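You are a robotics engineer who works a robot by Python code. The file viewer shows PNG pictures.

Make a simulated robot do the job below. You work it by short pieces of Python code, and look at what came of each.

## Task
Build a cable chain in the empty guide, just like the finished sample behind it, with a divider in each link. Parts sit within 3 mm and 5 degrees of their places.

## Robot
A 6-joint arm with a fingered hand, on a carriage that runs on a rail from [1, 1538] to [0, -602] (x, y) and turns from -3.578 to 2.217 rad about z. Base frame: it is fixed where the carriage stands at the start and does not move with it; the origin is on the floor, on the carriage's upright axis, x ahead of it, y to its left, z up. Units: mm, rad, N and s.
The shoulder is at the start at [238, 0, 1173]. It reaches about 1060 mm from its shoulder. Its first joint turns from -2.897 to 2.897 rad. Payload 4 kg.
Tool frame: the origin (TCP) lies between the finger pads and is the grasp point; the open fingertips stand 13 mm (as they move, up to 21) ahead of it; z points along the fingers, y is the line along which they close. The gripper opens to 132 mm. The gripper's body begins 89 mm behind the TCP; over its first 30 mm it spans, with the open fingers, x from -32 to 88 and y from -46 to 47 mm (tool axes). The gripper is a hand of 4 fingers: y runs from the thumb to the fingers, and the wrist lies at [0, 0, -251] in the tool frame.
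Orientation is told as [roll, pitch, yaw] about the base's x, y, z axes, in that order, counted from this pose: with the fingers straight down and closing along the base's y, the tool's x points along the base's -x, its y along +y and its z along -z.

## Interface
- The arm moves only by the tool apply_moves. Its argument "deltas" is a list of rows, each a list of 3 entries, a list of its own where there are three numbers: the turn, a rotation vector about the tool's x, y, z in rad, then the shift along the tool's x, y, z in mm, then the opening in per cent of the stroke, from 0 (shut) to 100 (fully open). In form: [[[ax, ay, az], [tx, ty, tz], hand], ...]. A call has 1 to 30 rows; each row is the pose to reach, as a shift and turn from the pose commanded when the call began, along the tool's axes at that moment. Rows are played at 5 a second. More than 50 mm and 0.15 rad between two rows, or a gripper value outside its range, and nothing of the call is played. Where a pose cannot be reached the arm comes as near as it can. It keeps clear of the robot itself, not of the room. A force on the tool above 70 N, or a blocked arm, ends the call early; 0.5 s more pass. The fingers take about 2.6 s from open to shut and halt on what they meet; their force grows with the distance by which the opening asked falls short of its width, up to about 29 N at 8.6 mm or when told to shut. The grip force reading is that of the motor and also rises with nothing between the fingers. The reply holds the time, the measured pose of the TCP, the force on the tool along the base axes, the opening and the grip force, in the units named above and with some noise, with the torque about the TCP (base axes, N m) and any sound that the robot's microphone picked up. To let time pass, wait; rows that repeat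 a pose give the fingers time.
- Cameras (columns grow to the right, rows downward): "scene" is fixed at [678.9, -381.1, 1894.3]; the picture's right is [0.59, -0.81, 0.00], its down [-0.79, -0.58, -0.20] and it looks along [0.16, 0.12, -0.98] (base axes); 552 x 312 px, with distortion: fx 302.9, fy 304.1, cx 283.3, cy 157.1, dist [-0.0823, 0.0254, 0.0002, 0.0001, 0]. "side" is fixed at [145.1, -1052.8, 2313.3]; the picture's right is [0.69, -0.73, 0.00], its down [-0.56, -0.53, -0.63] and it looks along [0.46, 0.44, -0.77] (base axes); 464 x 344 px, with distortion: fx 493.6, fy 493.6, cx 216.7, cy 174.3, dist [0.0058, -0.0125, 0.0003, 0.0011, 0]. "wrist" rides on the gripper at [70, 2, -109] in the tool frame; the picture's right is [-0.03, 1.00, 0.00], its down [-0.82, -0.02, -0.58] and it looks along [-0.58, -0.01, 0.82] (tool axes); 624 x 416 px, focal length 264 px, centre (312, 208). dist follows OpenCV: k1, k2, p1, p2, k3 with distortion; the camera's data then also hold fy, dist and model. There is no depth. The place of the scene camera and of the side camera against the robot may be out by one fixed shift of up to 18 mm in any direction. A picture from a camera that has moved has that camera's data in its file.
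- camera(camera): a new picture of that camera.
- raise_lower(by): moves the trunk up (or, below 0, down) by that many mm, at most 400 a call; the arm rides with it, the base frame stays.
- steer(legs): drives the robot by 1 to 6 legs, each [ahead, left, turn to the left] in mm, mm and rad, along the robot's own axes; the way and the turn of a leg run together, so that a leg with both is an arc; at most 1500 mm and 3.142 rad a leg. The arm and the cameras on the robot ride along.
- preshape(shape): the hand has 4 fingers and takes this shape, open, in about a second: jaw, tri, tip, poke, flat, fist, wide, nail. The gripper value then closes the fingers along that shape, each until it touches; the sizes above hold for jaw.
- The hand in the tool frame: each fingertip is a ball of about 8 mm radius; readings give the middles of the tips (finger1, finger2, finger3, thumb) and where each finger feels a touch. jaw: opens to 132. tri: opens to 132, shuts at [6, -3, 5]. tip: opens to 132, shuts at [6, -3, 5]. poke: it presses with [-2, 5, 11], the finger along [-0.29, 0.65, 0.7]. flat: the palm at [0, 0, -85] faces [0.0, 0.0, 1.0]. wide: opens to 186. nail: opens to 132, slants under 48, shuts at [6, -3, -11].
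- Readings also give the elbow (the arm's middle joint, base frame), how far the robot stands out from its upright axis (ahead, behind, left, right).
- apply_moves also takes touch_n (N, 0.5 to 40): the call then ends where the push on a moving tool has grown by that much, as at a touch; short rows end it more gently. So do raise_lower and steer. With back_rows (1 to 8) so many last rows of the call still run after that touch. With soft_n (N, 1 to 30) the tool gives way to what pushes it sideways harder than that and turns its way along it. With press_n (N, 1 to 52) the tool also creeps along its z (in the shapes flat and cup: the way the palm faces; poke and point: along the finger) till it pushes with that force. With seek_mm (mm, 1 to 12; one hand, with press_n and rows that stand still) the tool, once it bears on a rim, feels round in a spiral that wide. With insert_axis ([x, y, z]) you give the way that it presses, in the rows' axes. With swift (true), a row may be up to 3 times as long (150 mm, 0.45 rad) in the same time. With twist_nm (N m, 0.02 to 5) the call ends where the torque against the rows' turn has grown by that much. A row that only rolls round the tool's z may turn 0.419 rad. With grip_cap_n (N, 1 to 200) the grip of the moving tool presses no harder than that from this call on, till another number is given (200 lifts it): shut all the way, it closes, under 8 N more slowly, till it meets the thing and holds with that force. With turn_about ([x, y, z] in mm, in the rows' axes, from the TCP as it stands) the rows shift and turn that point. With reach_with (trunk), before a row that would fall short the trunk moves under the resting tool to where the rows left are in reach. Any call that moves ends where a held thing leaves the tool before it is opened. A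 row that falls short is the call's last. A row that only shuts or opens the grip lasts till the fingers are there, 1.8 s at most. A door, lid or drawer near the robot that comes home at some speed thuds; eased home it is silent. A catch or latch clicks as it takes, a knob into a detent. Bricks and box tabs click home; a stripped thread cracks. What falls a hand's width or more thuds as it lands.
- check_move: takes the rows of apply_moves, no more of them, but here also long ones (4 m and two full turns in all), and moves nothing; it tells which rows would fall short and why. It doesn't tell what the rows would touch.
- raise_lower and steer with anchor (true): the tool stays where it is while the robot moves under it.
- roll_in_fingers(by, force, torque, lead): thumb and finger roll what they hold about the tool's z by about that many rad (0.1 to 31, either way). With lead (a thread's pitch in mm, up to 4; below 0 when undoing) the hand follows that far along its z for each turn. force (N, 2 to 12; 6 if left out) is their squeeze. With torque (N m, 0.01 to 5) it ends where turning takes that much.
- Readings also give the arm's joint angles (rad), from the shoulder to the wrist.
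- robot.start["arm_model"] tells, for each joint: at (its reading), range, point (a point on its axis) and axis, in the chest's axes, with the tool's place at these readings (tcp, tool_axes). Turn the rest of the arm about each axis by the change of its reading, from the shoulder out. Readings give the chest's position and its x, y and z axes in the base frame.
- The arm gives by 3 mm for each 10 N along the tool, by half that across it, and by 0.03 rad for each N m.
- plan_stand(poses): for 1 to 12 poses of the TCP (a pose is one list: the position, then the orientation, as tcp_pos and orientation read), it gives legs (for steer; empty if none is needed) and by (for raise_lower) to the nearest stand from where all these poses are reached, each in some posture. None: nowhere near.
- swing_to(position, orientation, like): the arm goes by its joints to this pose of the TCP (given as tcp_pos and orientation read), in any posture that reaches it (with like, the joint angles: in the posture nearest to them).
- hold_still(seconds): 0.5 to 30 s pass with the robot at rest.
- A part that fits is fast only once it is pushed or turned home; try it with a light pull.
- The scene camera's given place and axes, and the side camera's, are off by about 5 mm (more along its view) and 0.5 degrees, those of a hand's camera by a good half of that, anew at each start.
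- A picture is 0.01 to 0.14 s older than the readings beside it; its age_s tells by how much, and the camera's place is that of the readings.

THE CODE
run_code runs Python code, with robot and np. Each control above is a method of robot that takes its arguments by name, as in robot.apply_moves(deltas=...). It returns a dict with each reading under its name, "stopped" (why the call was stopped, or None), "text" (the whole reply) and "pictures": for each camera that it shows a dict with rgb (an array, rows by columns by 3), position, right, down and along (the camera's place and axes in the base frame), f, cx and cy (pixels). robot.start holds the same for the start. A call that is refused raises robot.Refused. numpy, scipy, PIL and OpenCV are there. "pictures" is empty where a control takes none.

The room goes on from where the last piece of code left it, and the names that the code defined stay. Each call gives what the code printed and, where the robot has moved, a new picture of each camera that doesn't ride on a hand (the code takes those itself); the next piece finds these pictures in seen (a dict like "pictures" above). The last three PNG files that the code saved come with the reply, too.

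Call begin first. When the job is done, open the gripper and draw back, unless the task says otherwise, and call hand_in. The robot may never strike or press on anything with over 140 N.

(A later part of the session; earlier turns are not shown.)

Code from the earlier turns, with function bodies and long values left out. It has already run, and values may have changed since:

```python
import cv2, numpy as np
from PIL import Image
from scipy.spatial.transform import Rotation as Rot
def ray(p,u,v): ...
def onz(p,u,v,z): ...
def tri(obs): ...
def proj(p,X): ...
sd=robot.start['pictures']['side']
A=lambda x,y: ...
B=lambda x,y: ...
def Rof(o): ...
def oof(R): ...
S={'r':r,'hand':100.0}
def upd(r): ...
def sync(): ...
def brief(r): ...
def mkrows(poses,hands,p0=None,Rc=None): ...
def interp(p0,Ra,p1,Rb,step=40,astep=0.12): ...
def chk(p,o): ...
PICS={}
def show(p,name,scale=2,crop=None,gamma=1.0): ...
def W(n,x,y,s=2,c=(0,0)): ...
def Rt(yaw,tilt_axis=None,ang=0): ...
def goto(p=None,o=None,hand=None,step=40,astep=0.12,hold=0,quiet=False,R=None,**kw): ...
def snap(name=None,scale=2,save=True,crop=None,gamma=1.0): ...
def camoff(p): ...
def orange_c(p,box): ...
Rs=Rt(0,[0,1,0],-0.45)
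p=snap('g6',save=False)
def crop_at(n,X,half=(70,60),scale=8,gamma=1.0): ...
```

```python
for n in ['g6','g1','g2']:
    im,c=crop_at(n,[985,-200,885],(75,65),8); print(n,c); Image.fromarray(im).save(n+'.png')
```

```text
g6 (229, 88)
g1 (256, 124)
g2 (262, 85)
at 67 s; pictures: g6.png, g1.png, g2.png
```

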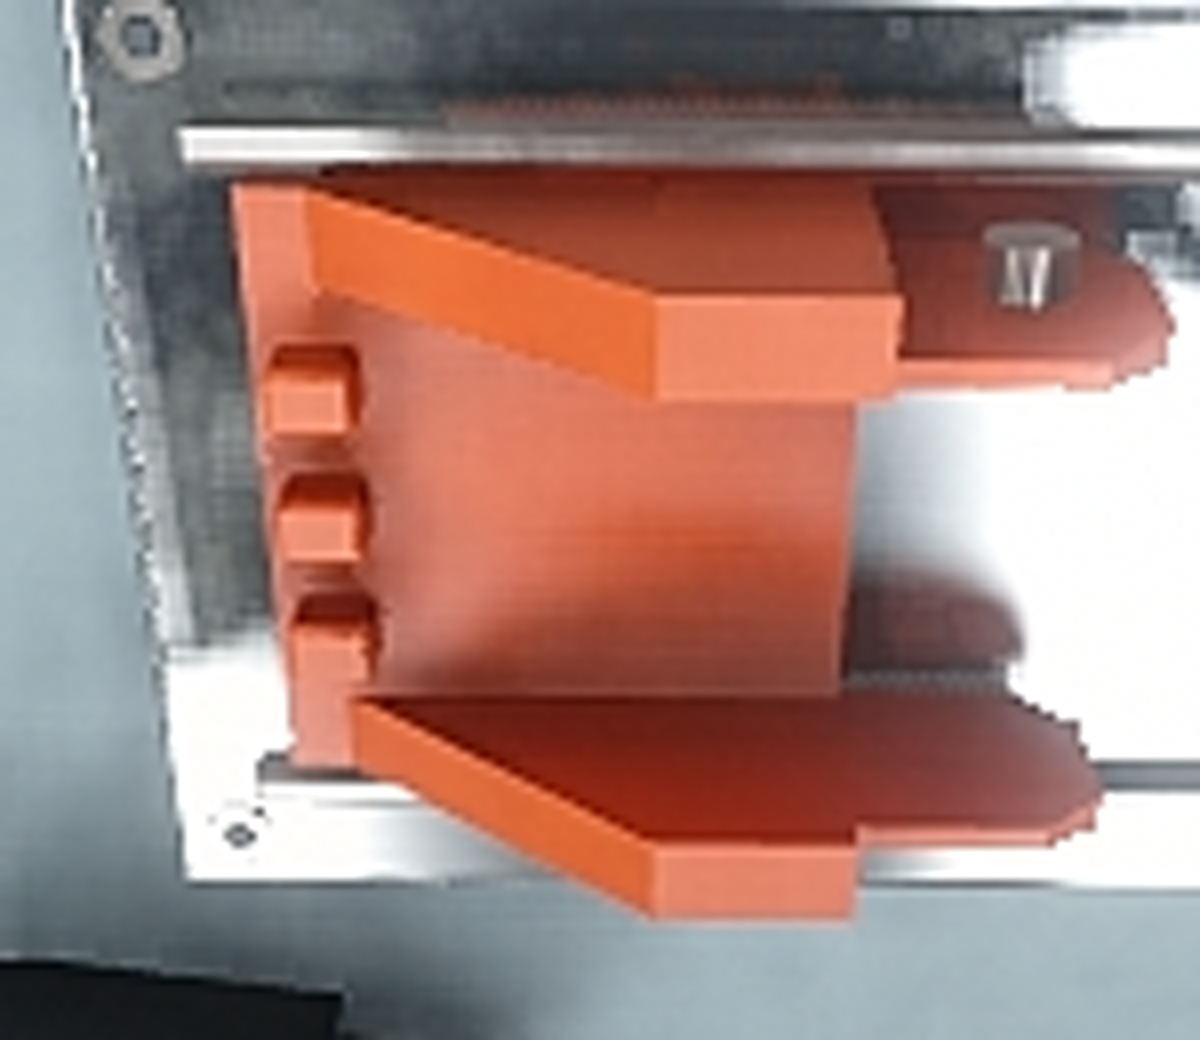

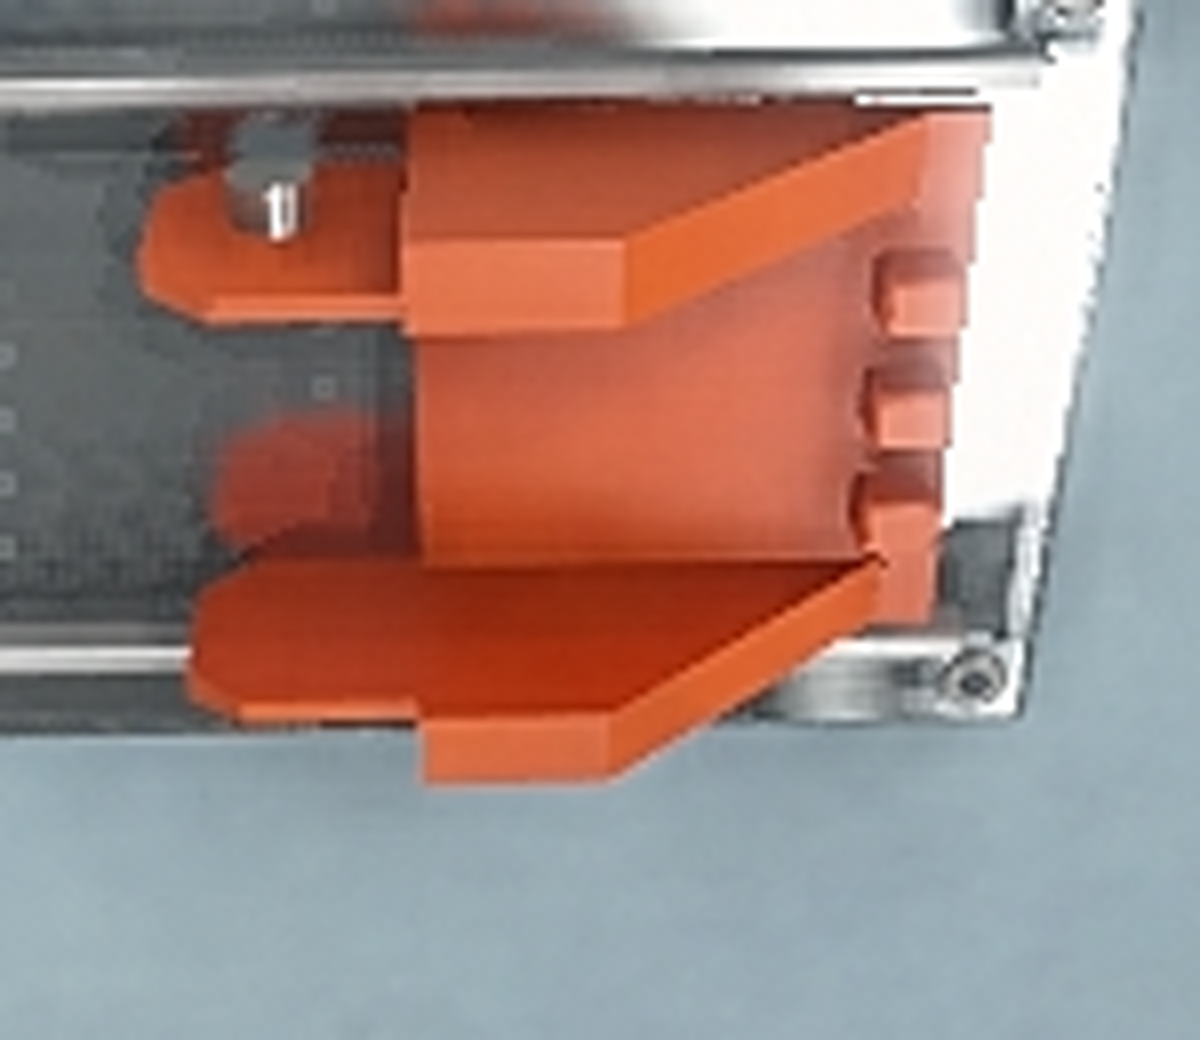

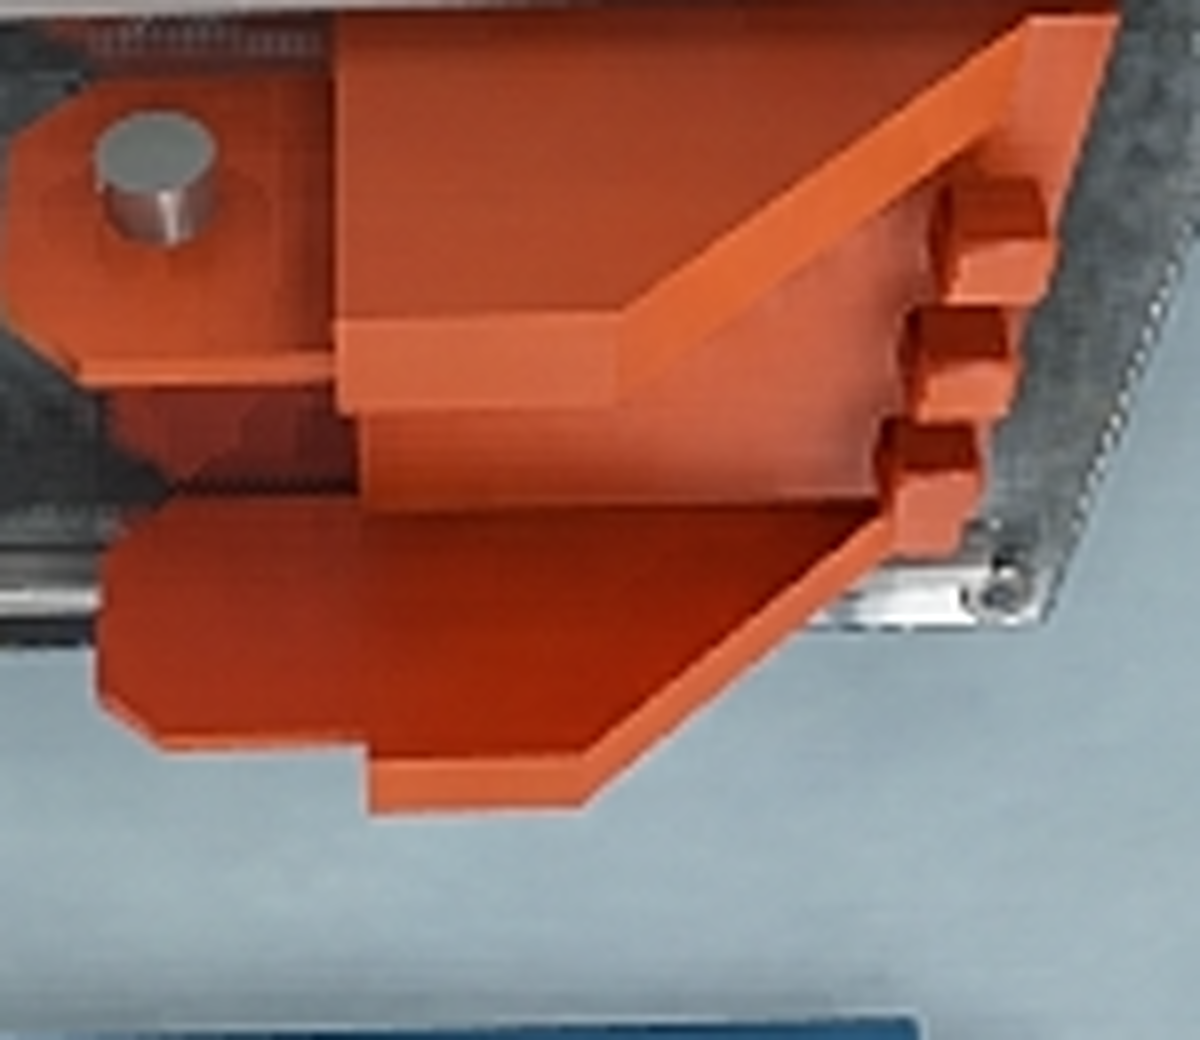

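```python
from scipy.optimize import least_squares
crops={'g3':(259,94),'g4':(243,102),'g5':(236,76),'g6':(229,88),'g1':(256,124),'g2':(262,85)}
ob={'g3':dict(NPo=(370,183),NPi=(378,297),NSo=(618,178),NSi=(617,289),FPi=(395,753),FPo=(400,833),FSi=(607,746),FSo=(606,824),BN=(1022,70),BF=(948,670),sF=(995,738)),
'g4':dict(NPi=(861,264),NPo=(962,238),NSi=(908,478),NSo=(1003,455),FPo=(274,434),FPi=(360,408),FSo=(349,629),FSi=(432,608),BN=(1018,654),BF=(482,794),sN=(1131,664),sF=(407,848)),
'g5':dict(NSo=(232,600),NSi=(329,598),NPo=(254,803),NPi=(345,801),FSi=(843,586),FSo=(941,583),FPi=(833,790),FPo=(926,789),BN=(219,35),BF=(927,17)),
'g6':dict(FSo=(657,295),FPo=(902,296),FSi=(657,400),FPi=(893,399),NSi=(654,844),NPi=(857,843),NSo=(654,919),NPo=(852,918),BF=(232,185),BN=(295,767),sF=(142,37),sN=(239,833)),
'g1':dict(NPo=(402,241),NPi=(408,336),NSo=(626,236),NSi=(626,329),FPi=(421,716),FPo=(426,784),FSi=(611,711),FSo=(610,779),sF=(972,681)),
'g2':dict(NPo=(335,320),NPi=(339,413),NSo=(620,313),NSi=(616,404),FPi=(368,760),FPo=(371,813),FSi=(587,752),FSo=(585,806),BN=(1118,16),sF=(998,593))}
OBS=[]
for n,d in ob.items():
    for k,(x,y) in d.items(): OBS.append((n,k)+W(n,x,y,8,crops[n])[1:])
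for n,k,x,y in [('g1','sN',782,241),('g2','sN',839,123),('v1','sNr',371,311),('o1','sNr',888,373),('v1','sFr',407,413),('g1','sFr',14,432),('s2','sF',450,645),('s3','sFr',797,635)]:
    OBS.append((n,k)+W(n,x,y)[1:])
def camfix(p,c,mode):
    if mode=='given':
        Rc=np.stack([p['right'],p['down'],p['along']],1); pos=p['position']+p['R']@c[:3]
        U,_,Vt=np.linalg.svd(Rc); Rc=U@Vt
    else:
        Rc=p['R']@Rot.from_rotvec([-0.478,-0.491,1.541]).as_matrix(); pos=p['tcp']+p['R']@(np.array([69,2,-108.])+c[:3])
    Rc=Rc@Rot.from_rotvec(c[3:6]).as_matrix()
    q=dict(p); q.update(position=pos,right=Rc[:,0],down=Rc[:,1],along=Rc[:,2]); 
    if len(c)>6: q['f']=p['f']*(1+c[6])
    return q
def BA(OBS,mode,nc=6):
    keys=sorted({o[1] for o in OBS}); X0=np.array([tri([(PICS[n],u,v) for n,k,u,v in OBS if k==kk])[0] for kk in keys])
    def res(z):
        c=z[:nc];X=z[nc:].reshape(-1,3);cams={n:camfix(PICS[n],c,mode) for n in {o[0] for o in OBS}}
        return np.concatenate([proj(cams[n],X[keys.index(k)])[0]-(u,v) for n,k,u,v in OBS]+[c[:3]/3*0.5,c[3:6]/0.006*0.5])
    s=least_squares(res,np.r_[np.zeros(nc),X0.ravel()],x_scale='jac')
    e=s.fun[:-6].reshape(-1,2)
    print(mode,'rms',np.sqrt((e**2).mean()),'c',s.x[:3],s.x[3:nc]*1000)
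    for n in sorted({o[0] for o in OBS}): print('  ',n,e[[i for i,o in enumerate(OBS) if o[0]==n]].mean(0),end='')
    print()
    return s.x[:nc],dict(zip(keys,s.x[nc:].reshape(-1,3)))
for mode in ['given','tcp']:
    c,X=BA(OBS,mode)
    for k in X: print(k,X[k],end='; ')
    print()
```

```text
given rms 0.8623356516904145 c [ 0.44 -1.63 -3.54] [-1.44 -1.3   7.26]
   g1 [-1.03  0.6 ]   g2 [1.25 0.07]   g3 [-0.09 -0.37]   g4 [0.58 0.29]   g5 [-0.97  0.78]   g6 [-0.04 -1.22]   o1 [-0.17  0.28]   s2 [ 1.93 -1.36]   s3 [-0.17  1.09]   v1 [-0.84  0.42]
BF [1009.4  -165.95  871.3 ]; BN [ 952.66 -165.8   870.23]; FPi [1000.99 -220.64  897.51]; FPo [1008.82 -220.64  897.75]; FSi [1001.04 -202.2   897.7 ]; FSo [1008.91 -202.17  897.78]; NPi [ 960.35 -220.44  897.59]; NPo [ 952.24 -220.43  897.31]; NSi [ 960.5  -202.01  897.65]; NSo [ 952.49 -202.05  897.46]; sF [1019.51 -159.19  867.62]; sFr [1017.17 -494.7   867.35]; sN [ 940.95 -158.46  865.94]; sNr [ 931.15 -482.01  887.84]; 
tcp rms 0.7646840586517047 c [ 1.18 -1.7  -1.59] [-6.65 -1.02  6.26]
   g1 [-0.74  0.82]   g2 [0.47 0.05]   g3 [-0.39 -1.79]   g4 [-0.04  0.83]   g5 [0.66 0.24]   g6 [-0.04 -0.13]   o1 [-0.26  0.38]   s2 [ 1.1  -0.78]   s3 [-0.06  0.56]   v1 [-0.23  0.07]
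BF [1008.4  -166.28  871.39]; BN [ 952.11 -166.09  870.76]; FPi [1000.15 -220.41  897.22]; FPo [1007.95 -220.4   897.43]; FSi [1000.16 -202.09  897.41]; FSo [1008.01 -202.07  897.45]; NPi [ 959.73 -220.18  897.46]; NPo [ 951.68 -220.16  897.2 ]; NSi [ 959.84 -201.9   897.53]; NSo [ 951.9  -201.95  897.37]; sF [1019.2  -159.24  867.11]; sFr [1017.66 -495.87  866.44]; sN [ 940.63 -158.65  865.9 ]; sNr [ 937.54 -490.72  874.71];
at 67 s; pictures: none, as the robot has not moved
```

```python
def cam(p,w=0.5):
    a=camfix(p,CG,'given'); b=camfix(p,CT,'tcp'); q=dict(a)
    for k in ('position','right','down','along'): q[k]=w*a[k]+(1-w)*b[k]
    return q
CG,XG=BA(OBS,'given'); CT,XT=BA(OBS,'tcp')
def Wc(n,x,y,s=2,c=(0,0)): return (cam(PICS[n]),c[0]+(x+.5)/s-.5,c[1]+(y+.5)/s-.5)
for w in [0,0.25,0.5,0.75,1]:
    e=[]
    for kk in XG:
        if kk=='sNr': continue
        e+=tri([(cam(PICS[n],w),u,v) for n,k,u,v in OBS if k==kk])[1]
    print(w,np.sqrt(np.mean(np.square(e))))
print(tri([Wc('g2',156,153,8,crops['g2']),Wc('g3',226,133,8,crops['g3']),Wc('g1',270,165,8,crops['g1'])]))
goto([890,-154,945],[0,0,-3.3],quiet=True,hold=3); snap('l1',save=False)
goto([890,-154,945],[0,0,-1.78],quiet=True,hold=3); snap('l2',save=False)
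goto([890,-154,945],[0,0,-0.2],quiet=True,hold=3); snap('l3',save=False)
goto([825,-140,935],[0,0,-0.2],quiet=True,hold=3); snap('l4',save=False)
for n in ['l2','l3','l4']:
    im,c=crop_at(n,[890,-154,880],(90,65),7,0.55); crops[n]=c; print(n,c); Image.fromarray(im).save(n+'.png')
```

```text
given rms 0.8623356516904145 c [ 0.44 -1.63 -3.54] [-1.44 -1.3   7.26]
   g1 [-1.03  0.6 ]   g2 [1.25 0.07]   g3 [-0.09 -0.37]   g4 [0.58 0.29]   g5 [-0.97  0.78]   g6 [-0.04 -1.22]   o1 [-0.17  0.28]   s2 [ 1.93 -1.36]   s3 [-0.17  1.09]   v1 [-0.84  0.42]
tcp rms 0.7646840586517047 c [ 1.18 -1.7  -1.59] [-6.65 -1.02  6.26]
   g1 [-0.74  0.82]   g2 [0.47 0.05]   g3 [-0.39 -1.79]   g4 [-0.04  0.83]   g5 [0.66 0.24]   g6 [-0.04 -0.13]   o1 [-0.26  0.38]   s2 [ 1.1  -0.78]   s3 [-0.06  0.56]   v1 [-0.23  0.07]
0 0.7313070490566872
0.25 0.6947178255542729
0.5 0.7101730171484371
0.75 0.7738419919928284
1 0.876502791129123
(array([ 952.15, -232.25,  880.56]), [0.89, 0.89, 1.26])
l2 (220, 81)
l3 (222, 81)
l4 (224, 163)
at 77 s; pictures: scene, side, l2.png, l3.png, l4.png
```

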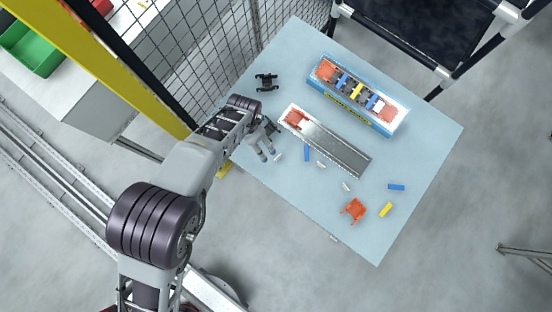

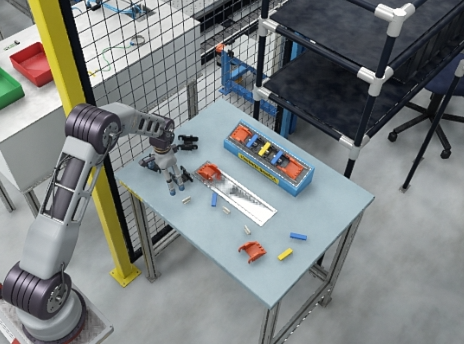

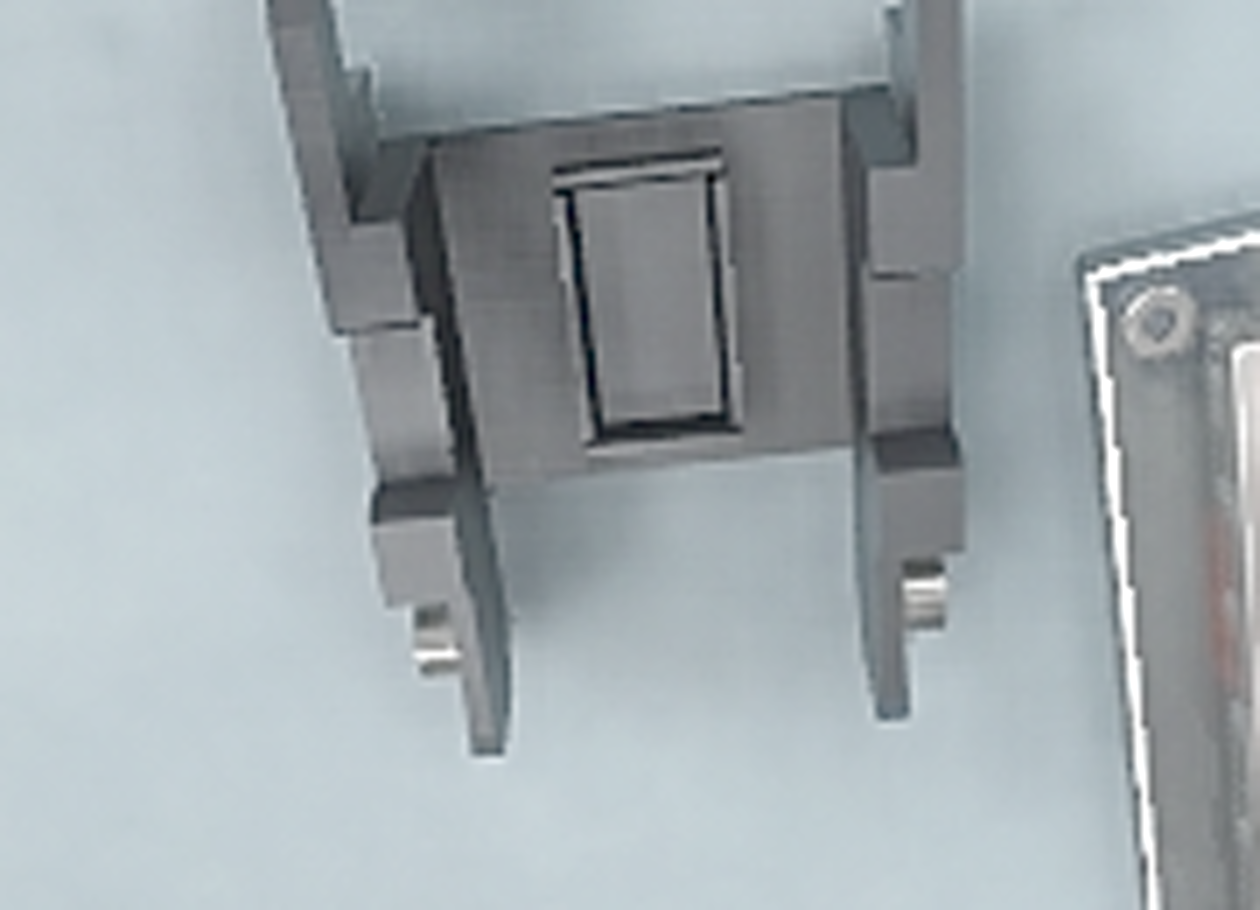

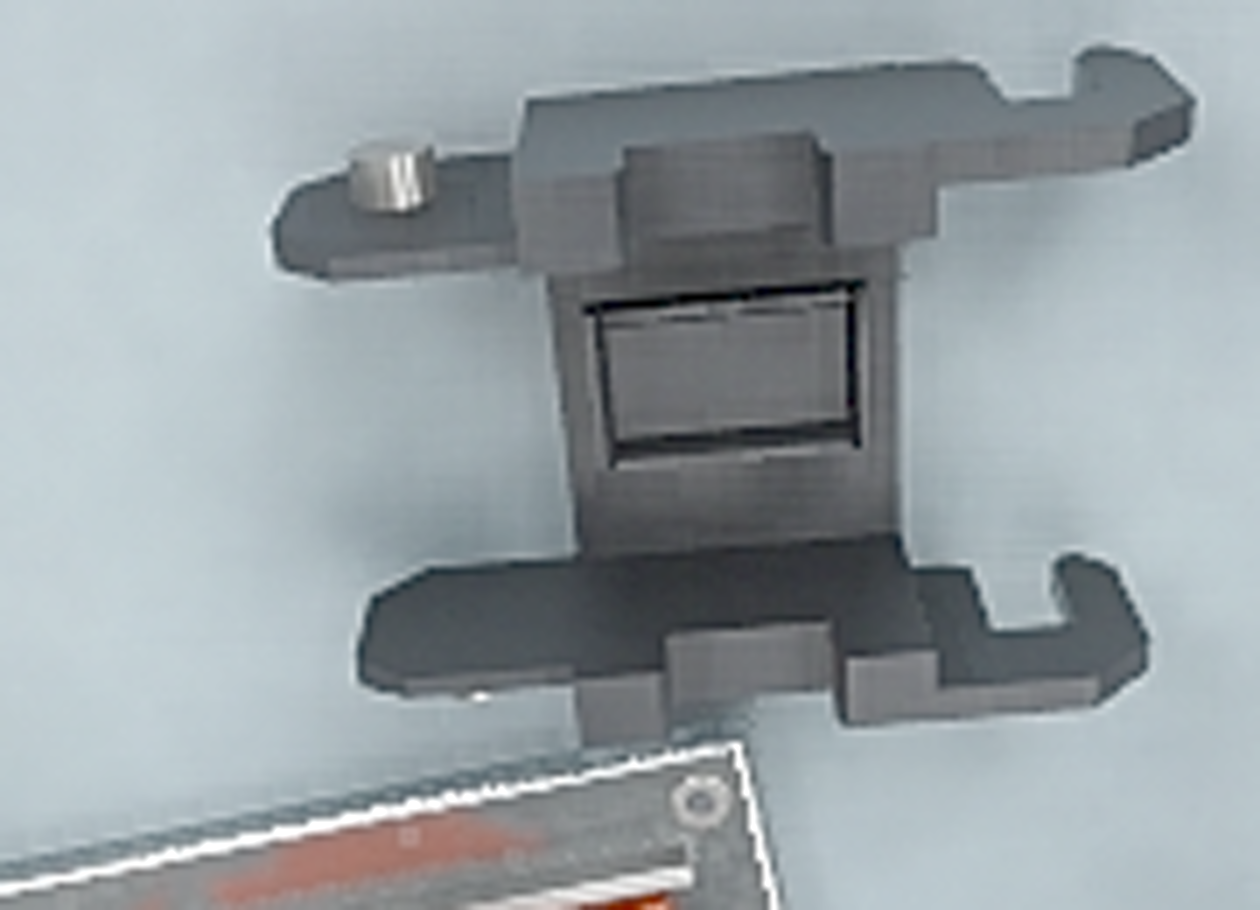

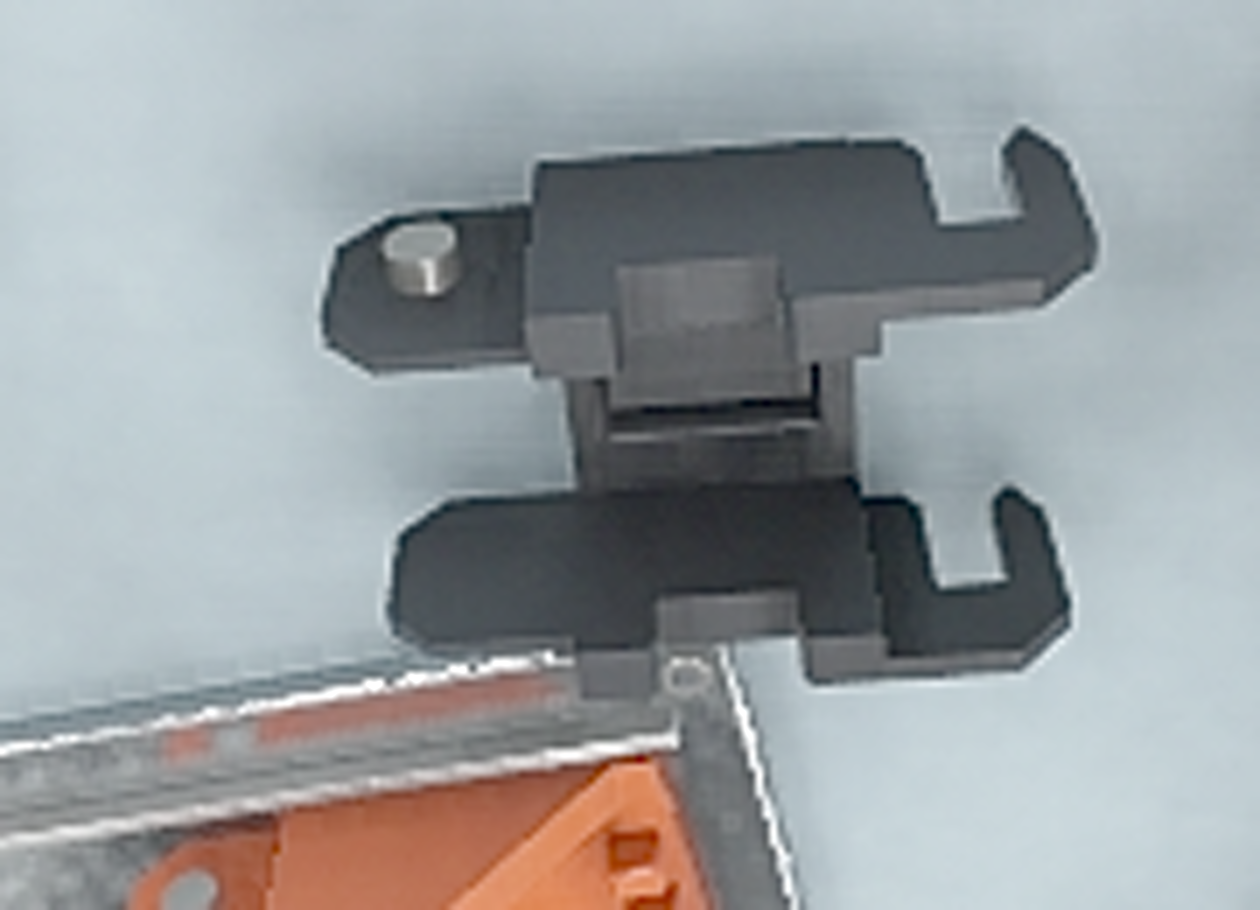

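```python
lo={'l3':dict(Nao=(512,178),Nai=(520,275),Nbo=(617,169),Nbi=(622,268),Nco=(833,152),Nci=(832,246),Ndi=(937,236),Neo=(1133,123),Nei=(1128,166),Fai=(575,678),Fao=(580,748),Fbi=(662,672),Fbo=(665,741),Fci=(848,657),Fco=(845,727),Fdi=(935,650),Fei=(1098,677),Feo=(1096,706),
   Na_bot=(527,100),Nnb=(625,148),Nnc=(813,132),pin=(393,155),Nslot1=(1003,102),Nslot2=(1075,95),Fslot1=(990,632),Fslot2=(1068,626),Ffl=(897,535),Ffl2=(578,558),Ptop=(328,280),Htip=(1105,46),Hend=(1195,98)),
'l4':dict(Nao=(526,317),Nai=(532,378),Nbo=(612,313),Nbi=(616,372),Nco=(795,299),Nci=(796,361),Ndi=(882,353),Neo=(1044,278),Nei=(1040,305),Fai=(577,653),Fao=(580,700),Fbi=(653,648),Fbo=(654,697),Fci=(808,639),Fco=(808,687),Fdi=(884,633),Fei=(1022,650),Feo=(1020,670),
   Na_bot=(539,162),Nnb=(619,267),Nnc=(777,257),pin=(420,243),Nslot1=(938,223),Nslot2=(1020,217),Fslot1=(938,590),Fslot2=(1007,584),Ffl=(857,478),Ffl2=(580,492),Ptop=(372,374),Htip=(1024,127),Hend=(1098,240)),
'l2':dict(Ndi=(402,221),Nco=(333,331),Nci=(418,323),Nbo=(372,523),Nbi=(453,515),Nao=(386,606),Nai=(465,600),Fdi=(869,169),Fci=(871,273),Fco=(963,267),Fbi=(877,472),Fbo=(960,465),Fao=(962,550),Fai=(880,557),Ffl=(840,97),Ffl2=(855,445))}
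P={}
for k in lo['l3']:
    P[k],e=tri([Wc(n,*lo[n][k],7,crops[n]) for n in lo if k in lo[n]])
ctr=np.mean([P[k] for k in P if k[0] in 'NF' and k[1] in 'bc' and len(k)==3],0)
ax=np.mean([P['F'+k]-P['N'+k] for k in ['ai','ao','bi','bo','ci','co','di']],0); ang=np.arctan2(ax[1],ax[0]); print(ctr,ang)
Rz=lambda a: Rot.from_rotvec([0,0,a]).as_matrix()
for k in P: print(k,Rz(-ang)@(P[k]-ctr))
for k,xy in dict(p1=(555,190),p2=(723,170),p3=(588,457),p4=(742,442),q1=(578,193),q2=(708,180),q3=(600,428),q4=(724,416)).items():
    print(k,[Rz(-ang)@(onz(*Wc('l2',*xy,7,crops['l2']),ctr[2]+dz)-ctr) for dz in (-23,-26)])
```

```text
[ 891.34 -145.58  891.61] -0.14063100514042995
Nao [-28.42 -18.02  -0.13]
Nai [-20.44 -18.32  -0.18]
Nbo [-28.2   -9.14  -0.03]
Nbi [-20.18  -9.43  -0.39]
Nco [-28.07   9.4   -0.03]
Nci [-20.29   9.21   0.02]
Ndi [-20.21  18.2   -0.21]
Neo [-30.46  33.14   4.79]
Nei [-27.04  32.97   4.54]
Fai [ 20.19 -17.93  -0.12]
Fao [ 28.28 -18.3   -0.26]
Fbi [20.16 -9.07  0.04]
Fbo [28.04 -9.4   0.22]
Fci [20.21  9.4   0.13]
Fco [28.33  9.03  0.03]
Fdi [20.35 18.17 -0.09]
Fei [20.44 32.73  5.53]
Feo [23.62 32.65  5.59]
Na_bot [-30.12 -17.81 -26.1 ]
Nnb [-30.41  -8.51  -3.15]
Nnc [-30.32   7.64  -2.79]
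pin [-29.61 -29.88 -11.99]
Nslot1 [-30.34  24.48  -6.66]
Nslot2 [-30.15  31.87  -7.12]
Fslot1 [20.31 24.36 -4.97]
Fslot2 [20.72 32.49 -5.61]
Ffl [ 20.5   17.87 -27.83]
Ffl2 [ 20.63 -18.21 -29.1 ]
Ptop [-23.14 -34.95   2.11]
Htip [-30.23  36.76 -24.65]
Hend [-30.53  39.57  -0.96]
p1 [array([ -7.95,  14.23, -23.  ]), array([ -8.15,  13.46, -26.  ])]
p2 [array([  8.53,  14.41, -23.  ]), array([  8.59,  13.64, -26.  ])]
p3 [array([ -8.03, -13.36, -23.  ]), array([ -8.24, -14.57, -26.  ])]
p4 [array([  8.38, -13.4 , -23.  ]), array([  8.44, -14.62, -26.  ])]
q1 [array([ -5.75,  13.72, -23.  ]), array([ -5.92,  12.94, -26.  ])]
q2 [array([  7.  ,  13.63, -23.  ]), array([  7.04,  12.84, -26.  ])]
q3 [array([ -6.39, -10.3 , -23.  ]), array([ -6.57, -11.47, -26.  ])]
q4 [array([  6.71, -10.35, -23.  ]), array([  6.74, -11.52, -26.  ])]
at 77 s; pictures: none, as the robot has not moved
```

```python
def onplane(p,u,v,P0,nrm):
    o,r=ray(p,u,v); return o+r*((P0-o)@nrm)/(r@nrm)
def prof(n,xy,x):
    Rl=Rz(ang); X=onplane(*Wc(n,*xy,7,crops[n]),ctr+Rl@[x,0,0],Rl[:,0]); return Rl.T@(X-ctr)
for nm,x,pts_ in [('outer',-28.2,[(526,317),(539,162),(845,138),(900,142),(922,158),(938,223),(1020,217),(1003,155),(1024,127),(1063,150),(1098,240),(1044,278),(795,299),(777,257),(619,267),(612,313),(420,243),(385,246),(456,240)]),
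   ('innerplate',-23,[(530,203),(395,213),(335,248),(322,320),(368,358),(526,350)]),
   ('far inner',20.2,[(577,640),(430,645),(390,610),(396,540),(448,500),(580,492),(857,478),(884,633),(658,598),(797,590)]),
   ('far hook inner',24.2,[(866,497),(905,496),(922,510),(938,590),(1007,584),(995,508),(1008,486),(1043,508),(1070,605),(1022,650),(888,657)])]:
    print(nm,[prof('l4',q,x)[1:].round(1).tolist() for q in pts_])
for nm,q in dict(e_o=(1133,123),e_i=(1128,166),d_mid=(937,188)).items(): print(nm,Rz(-ang)@(onz(*Wc('l3',*q,7,crops['l3']),ctr[2])-ctr))
for nm,q in dict(a=(328,280),b=(328,258),c=(515,243)).items(): print(nm,Rz(-ang)@(onz(*Wc('l3',*q,7,crops['l3']),ctr[2]-1)-ctr))
for nm,q in dict(hook_i=(350,224),hook_iF=(915,167),pl_o=(903,556)).items(): print(nm,Rz(-ang)@(onz(*Wc('l2',*q,7,crops['l2']),ctr[2])-ctr))
for nm,q in dict(a=(586,312),b=(862,290),c=(612,470),d=(862,448)).items(): print(nm,[Rz(-ang)@(onz(*Wc('l3',*q,7,crops['l3']),ctr[2]+dz)-ctr) for dz in (-23,-26)])
```

```text
outer [[-18.7, 1.2], [-18.4, -29.4], [16.7, -29.1], [22.7, -27.2], [24.7, -23.4], [24.5, -10.0], [33.1, -9.9], [33.5, -22.6], [36.8, -28.3], [40.1, -22.6], [40.1, -4.5], [33.5, 1.5], [8.6, 1.8], [7.3, -6.0], [-9.2, -6.5], [-9.9, 1.7], [-30.9, -14.2], [-34.8, -14.2], [-27.0, -14.2]]
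innerplate [[-20.1, -29.0], [-36.0, -29.2], [-42.3, -22.7], [-42.0, -8.5], [-36.1, -0.9], [-19.4, -0.2]]
far inner [[-18.7, -0.8], [-36.3, -1.6], [-41.7, -8.0], [-42.2, -20.5], [-36.0, -27.5], [-18.8, -27.2], [16.8, -26.0], [17.0, 1.5], [-9.0, -6.8], [7.6, -6.6]]
far hook inner [[18.0, -26.8], [23.0, -26.4], [24.8, -23.5], [24.8, -9.0], [33.1, -9.2], [34.0, -22.9], [36.3, -26.9], [39.9, -22.3], [39.8, -4.9], [33.0, 1.8], [17.4, 1.5]]
e_o [-29.21  34.67   0.  ]
e_i [-25.75  34.47   0.  ]
d_mid [-25.43  18.32   0.  ]
a [-22.21 -35.15  -1.  ]
b [-24.1 -34.8  -1. ]
c [-23.88 -18.28  -1.  ]
hook_i [-24.41  19.16   0.  ]
hook_iF [24.34 18.87  0.  ]
pl_o [ 22.56 -17.2    0.  ]
a [array([-10.15, -13.9 , -23.  ]), array([ -9.18, -14.06, -26.  ])]
b [array([ -9.81,  13.99, -23.  ]), array([ -8.83,  14.28, -26.  ])]
c [array([  6.92, -12.93, -23.  ]), array([  8.17, -13.07, -26.  ])]
d [array([  6.92,  13.67, -23.  ]), array([  8.16,  13.95, -26.  ])]
at 77 s; pictures: none, as the robot has not moved
```

```python
goto([870,-330,1000],[0,0,-np.pi/2],quiet=True)
ims=[]
for sh in ['tip','nail','tri']:
    r=upd(robot.preshape(shape=sh)); print(sh,r['grip_width'],r['fingertips'])
    for h in [45,25,5]:
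        r=goto(hand=h,hold=3,quiet=True); print('  ',h,r['grip_width'],r['fingertips'])
        if h in (25,5): ims.append(snap()['rgb'])
    S['hand']=100
Image.fromarray(np.vstack([np.hstack(ims[i:i+2]) for i in (0,2,4)])).save('a.png')
```

```text
tip 131.6 [[17.1, 73.9, 5.5], [-17.0, 73.9, 5.0], [-16.5, -74.3, 5.0], [17.4, -74.2, 5.2]]
   45 58.9 [[18.0, 38.2, 4.9], [-18.2, 37.7, 5.5], [-18.4, -38.0, 4.6], [17.2, -36.7, 5.4]]
   25 31.7 [[18.1, 24.2, 4.9], [-17.6, 23.7, 5.2], [-17.3, -23.8, 4.6], [18.2, -24.5, 5.1]]
   5 6.5 [[17.5, 11.2, 5.3], [-17.7, 11.7, 4.3], [-18.4, -10.9, 4.5], [18.2, -11.0, 4.9]]
nail 123.2 [[18.0, 71.0, 5.7], [-18.1, 72.4, 5.6], [-18.2, -73.4, 6.4], [17.9, -73.0, 5.3]]
   45 56.8 [[18.4, 36.9, -2.5], [-18.0, 37.2, -3.1], [-18.8, -36.9, -3.3], [17.8, -38.1, -2.5]]
   25 34.6 [[18.6, 24.4, -11.1], [-17.9, 23.9, -11.3], [-17.3, -24.0, -11.2], [18.0, -25.1, -9.8]]
   5 6.6 [[18.8, 11.2, -11.1], [-17.6, 11.1, -11.1], [-18.3, -11.0, -11.4], [17.7, -10.6, -10.6]]
tri 125.3 [[18.8, 73.2, 6.6], [-17.7, 72.9, 5.7], [-18.4, -73.4, 5.8], [18.5, -72.5, 6.1]]
   45 59.1 [[18.1, 38.0, 5.0], [-18.4, 36.4, 4.8], [-17.2, -36.4, 4.7], [17.9, -38.2, 5.2]]
   25 33.3 [[18.3, 23.9, 5.6], [-18.5, 24.3, 4.7], [-18.3, -23.8, 5.4], [18.2, -24.1, 5.2]]
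   5 7.2 [[18.5, 11.6, 5.8], [-18.0, 10.8, 5.7], [-17.9, -10.9, 4.8], [18.7, -11.9, 5.2]]
at 100 s; pictures: scene, side, a.png
```

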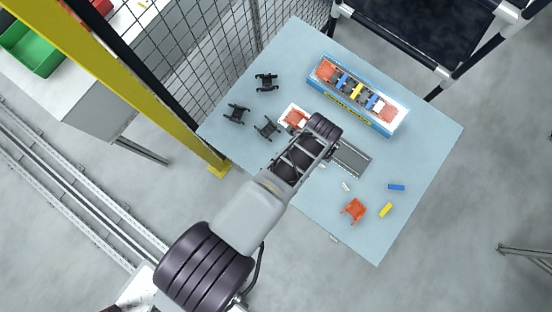

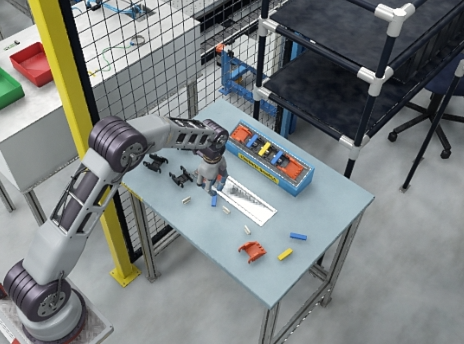

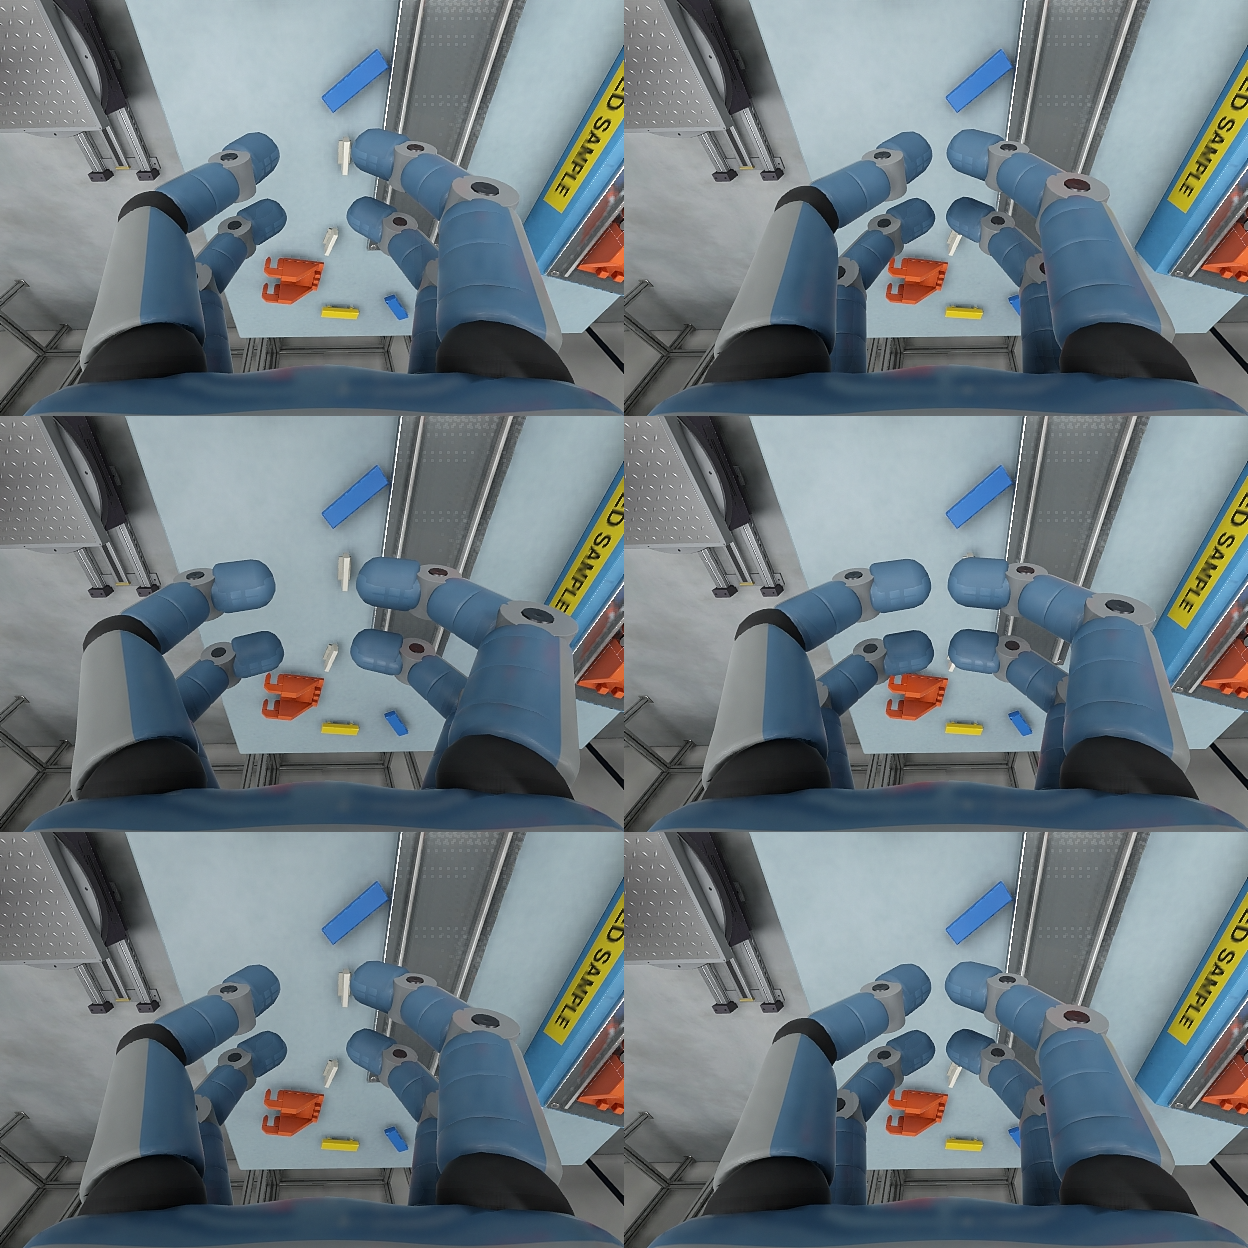

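```python
r=upd(robot.preshape(shape='jaw')); S['hand']=100
goto([895,-345,920],[0,0,-np.pi/2],quiet=True,hold=3); snap('d1',save=False)
goto([895,-345,920],[0,0,-0.8],quiet=True,hold=3); snap('d2',save=False)
goto([870,-345,915],[0,0,0],quiet=True,hold=3); snap('d3',save=False)
goto([830,-345,915],[0,0,0],quiet=True,hold=3); snap('d4',save=False)
for n in ['d1','d2','d3','d4']:
    im,c=crop_at(n,[900,-372,872],(45,35),7,1.3); crops[n]=c; print(n,c); ims=[im] if n=='d1' else ims+[im]
Image.fromarray(np.vstack([np.hstack(ims[:2]),np.hstack(ims[2:])])).save('a.png')
for n in ['d1','d2','d3','d4']:
    im,c=crop_at(n,[905,-309,868],(63,49),5,1.0); crops[n+'b']=c; print(n,c); ims=[im] if n=='d1' else ims+[im]
Image.fromarray(np.vstack([np.hstack(ims[:2]),np.hstack(ims[2:])])).save('b.png')
show(PICS['d4'],'c')
```

```text
d1 (272, 155)
d2 (245, 153)
d3 (227, 165)
d4 (235, 207)
d1 (262, 43)
d2 (301, 75)
d3 (300, 152)
d4 (297, 192)
at 108 s; pictures: scene, side, a.png, b.png, c.png
```

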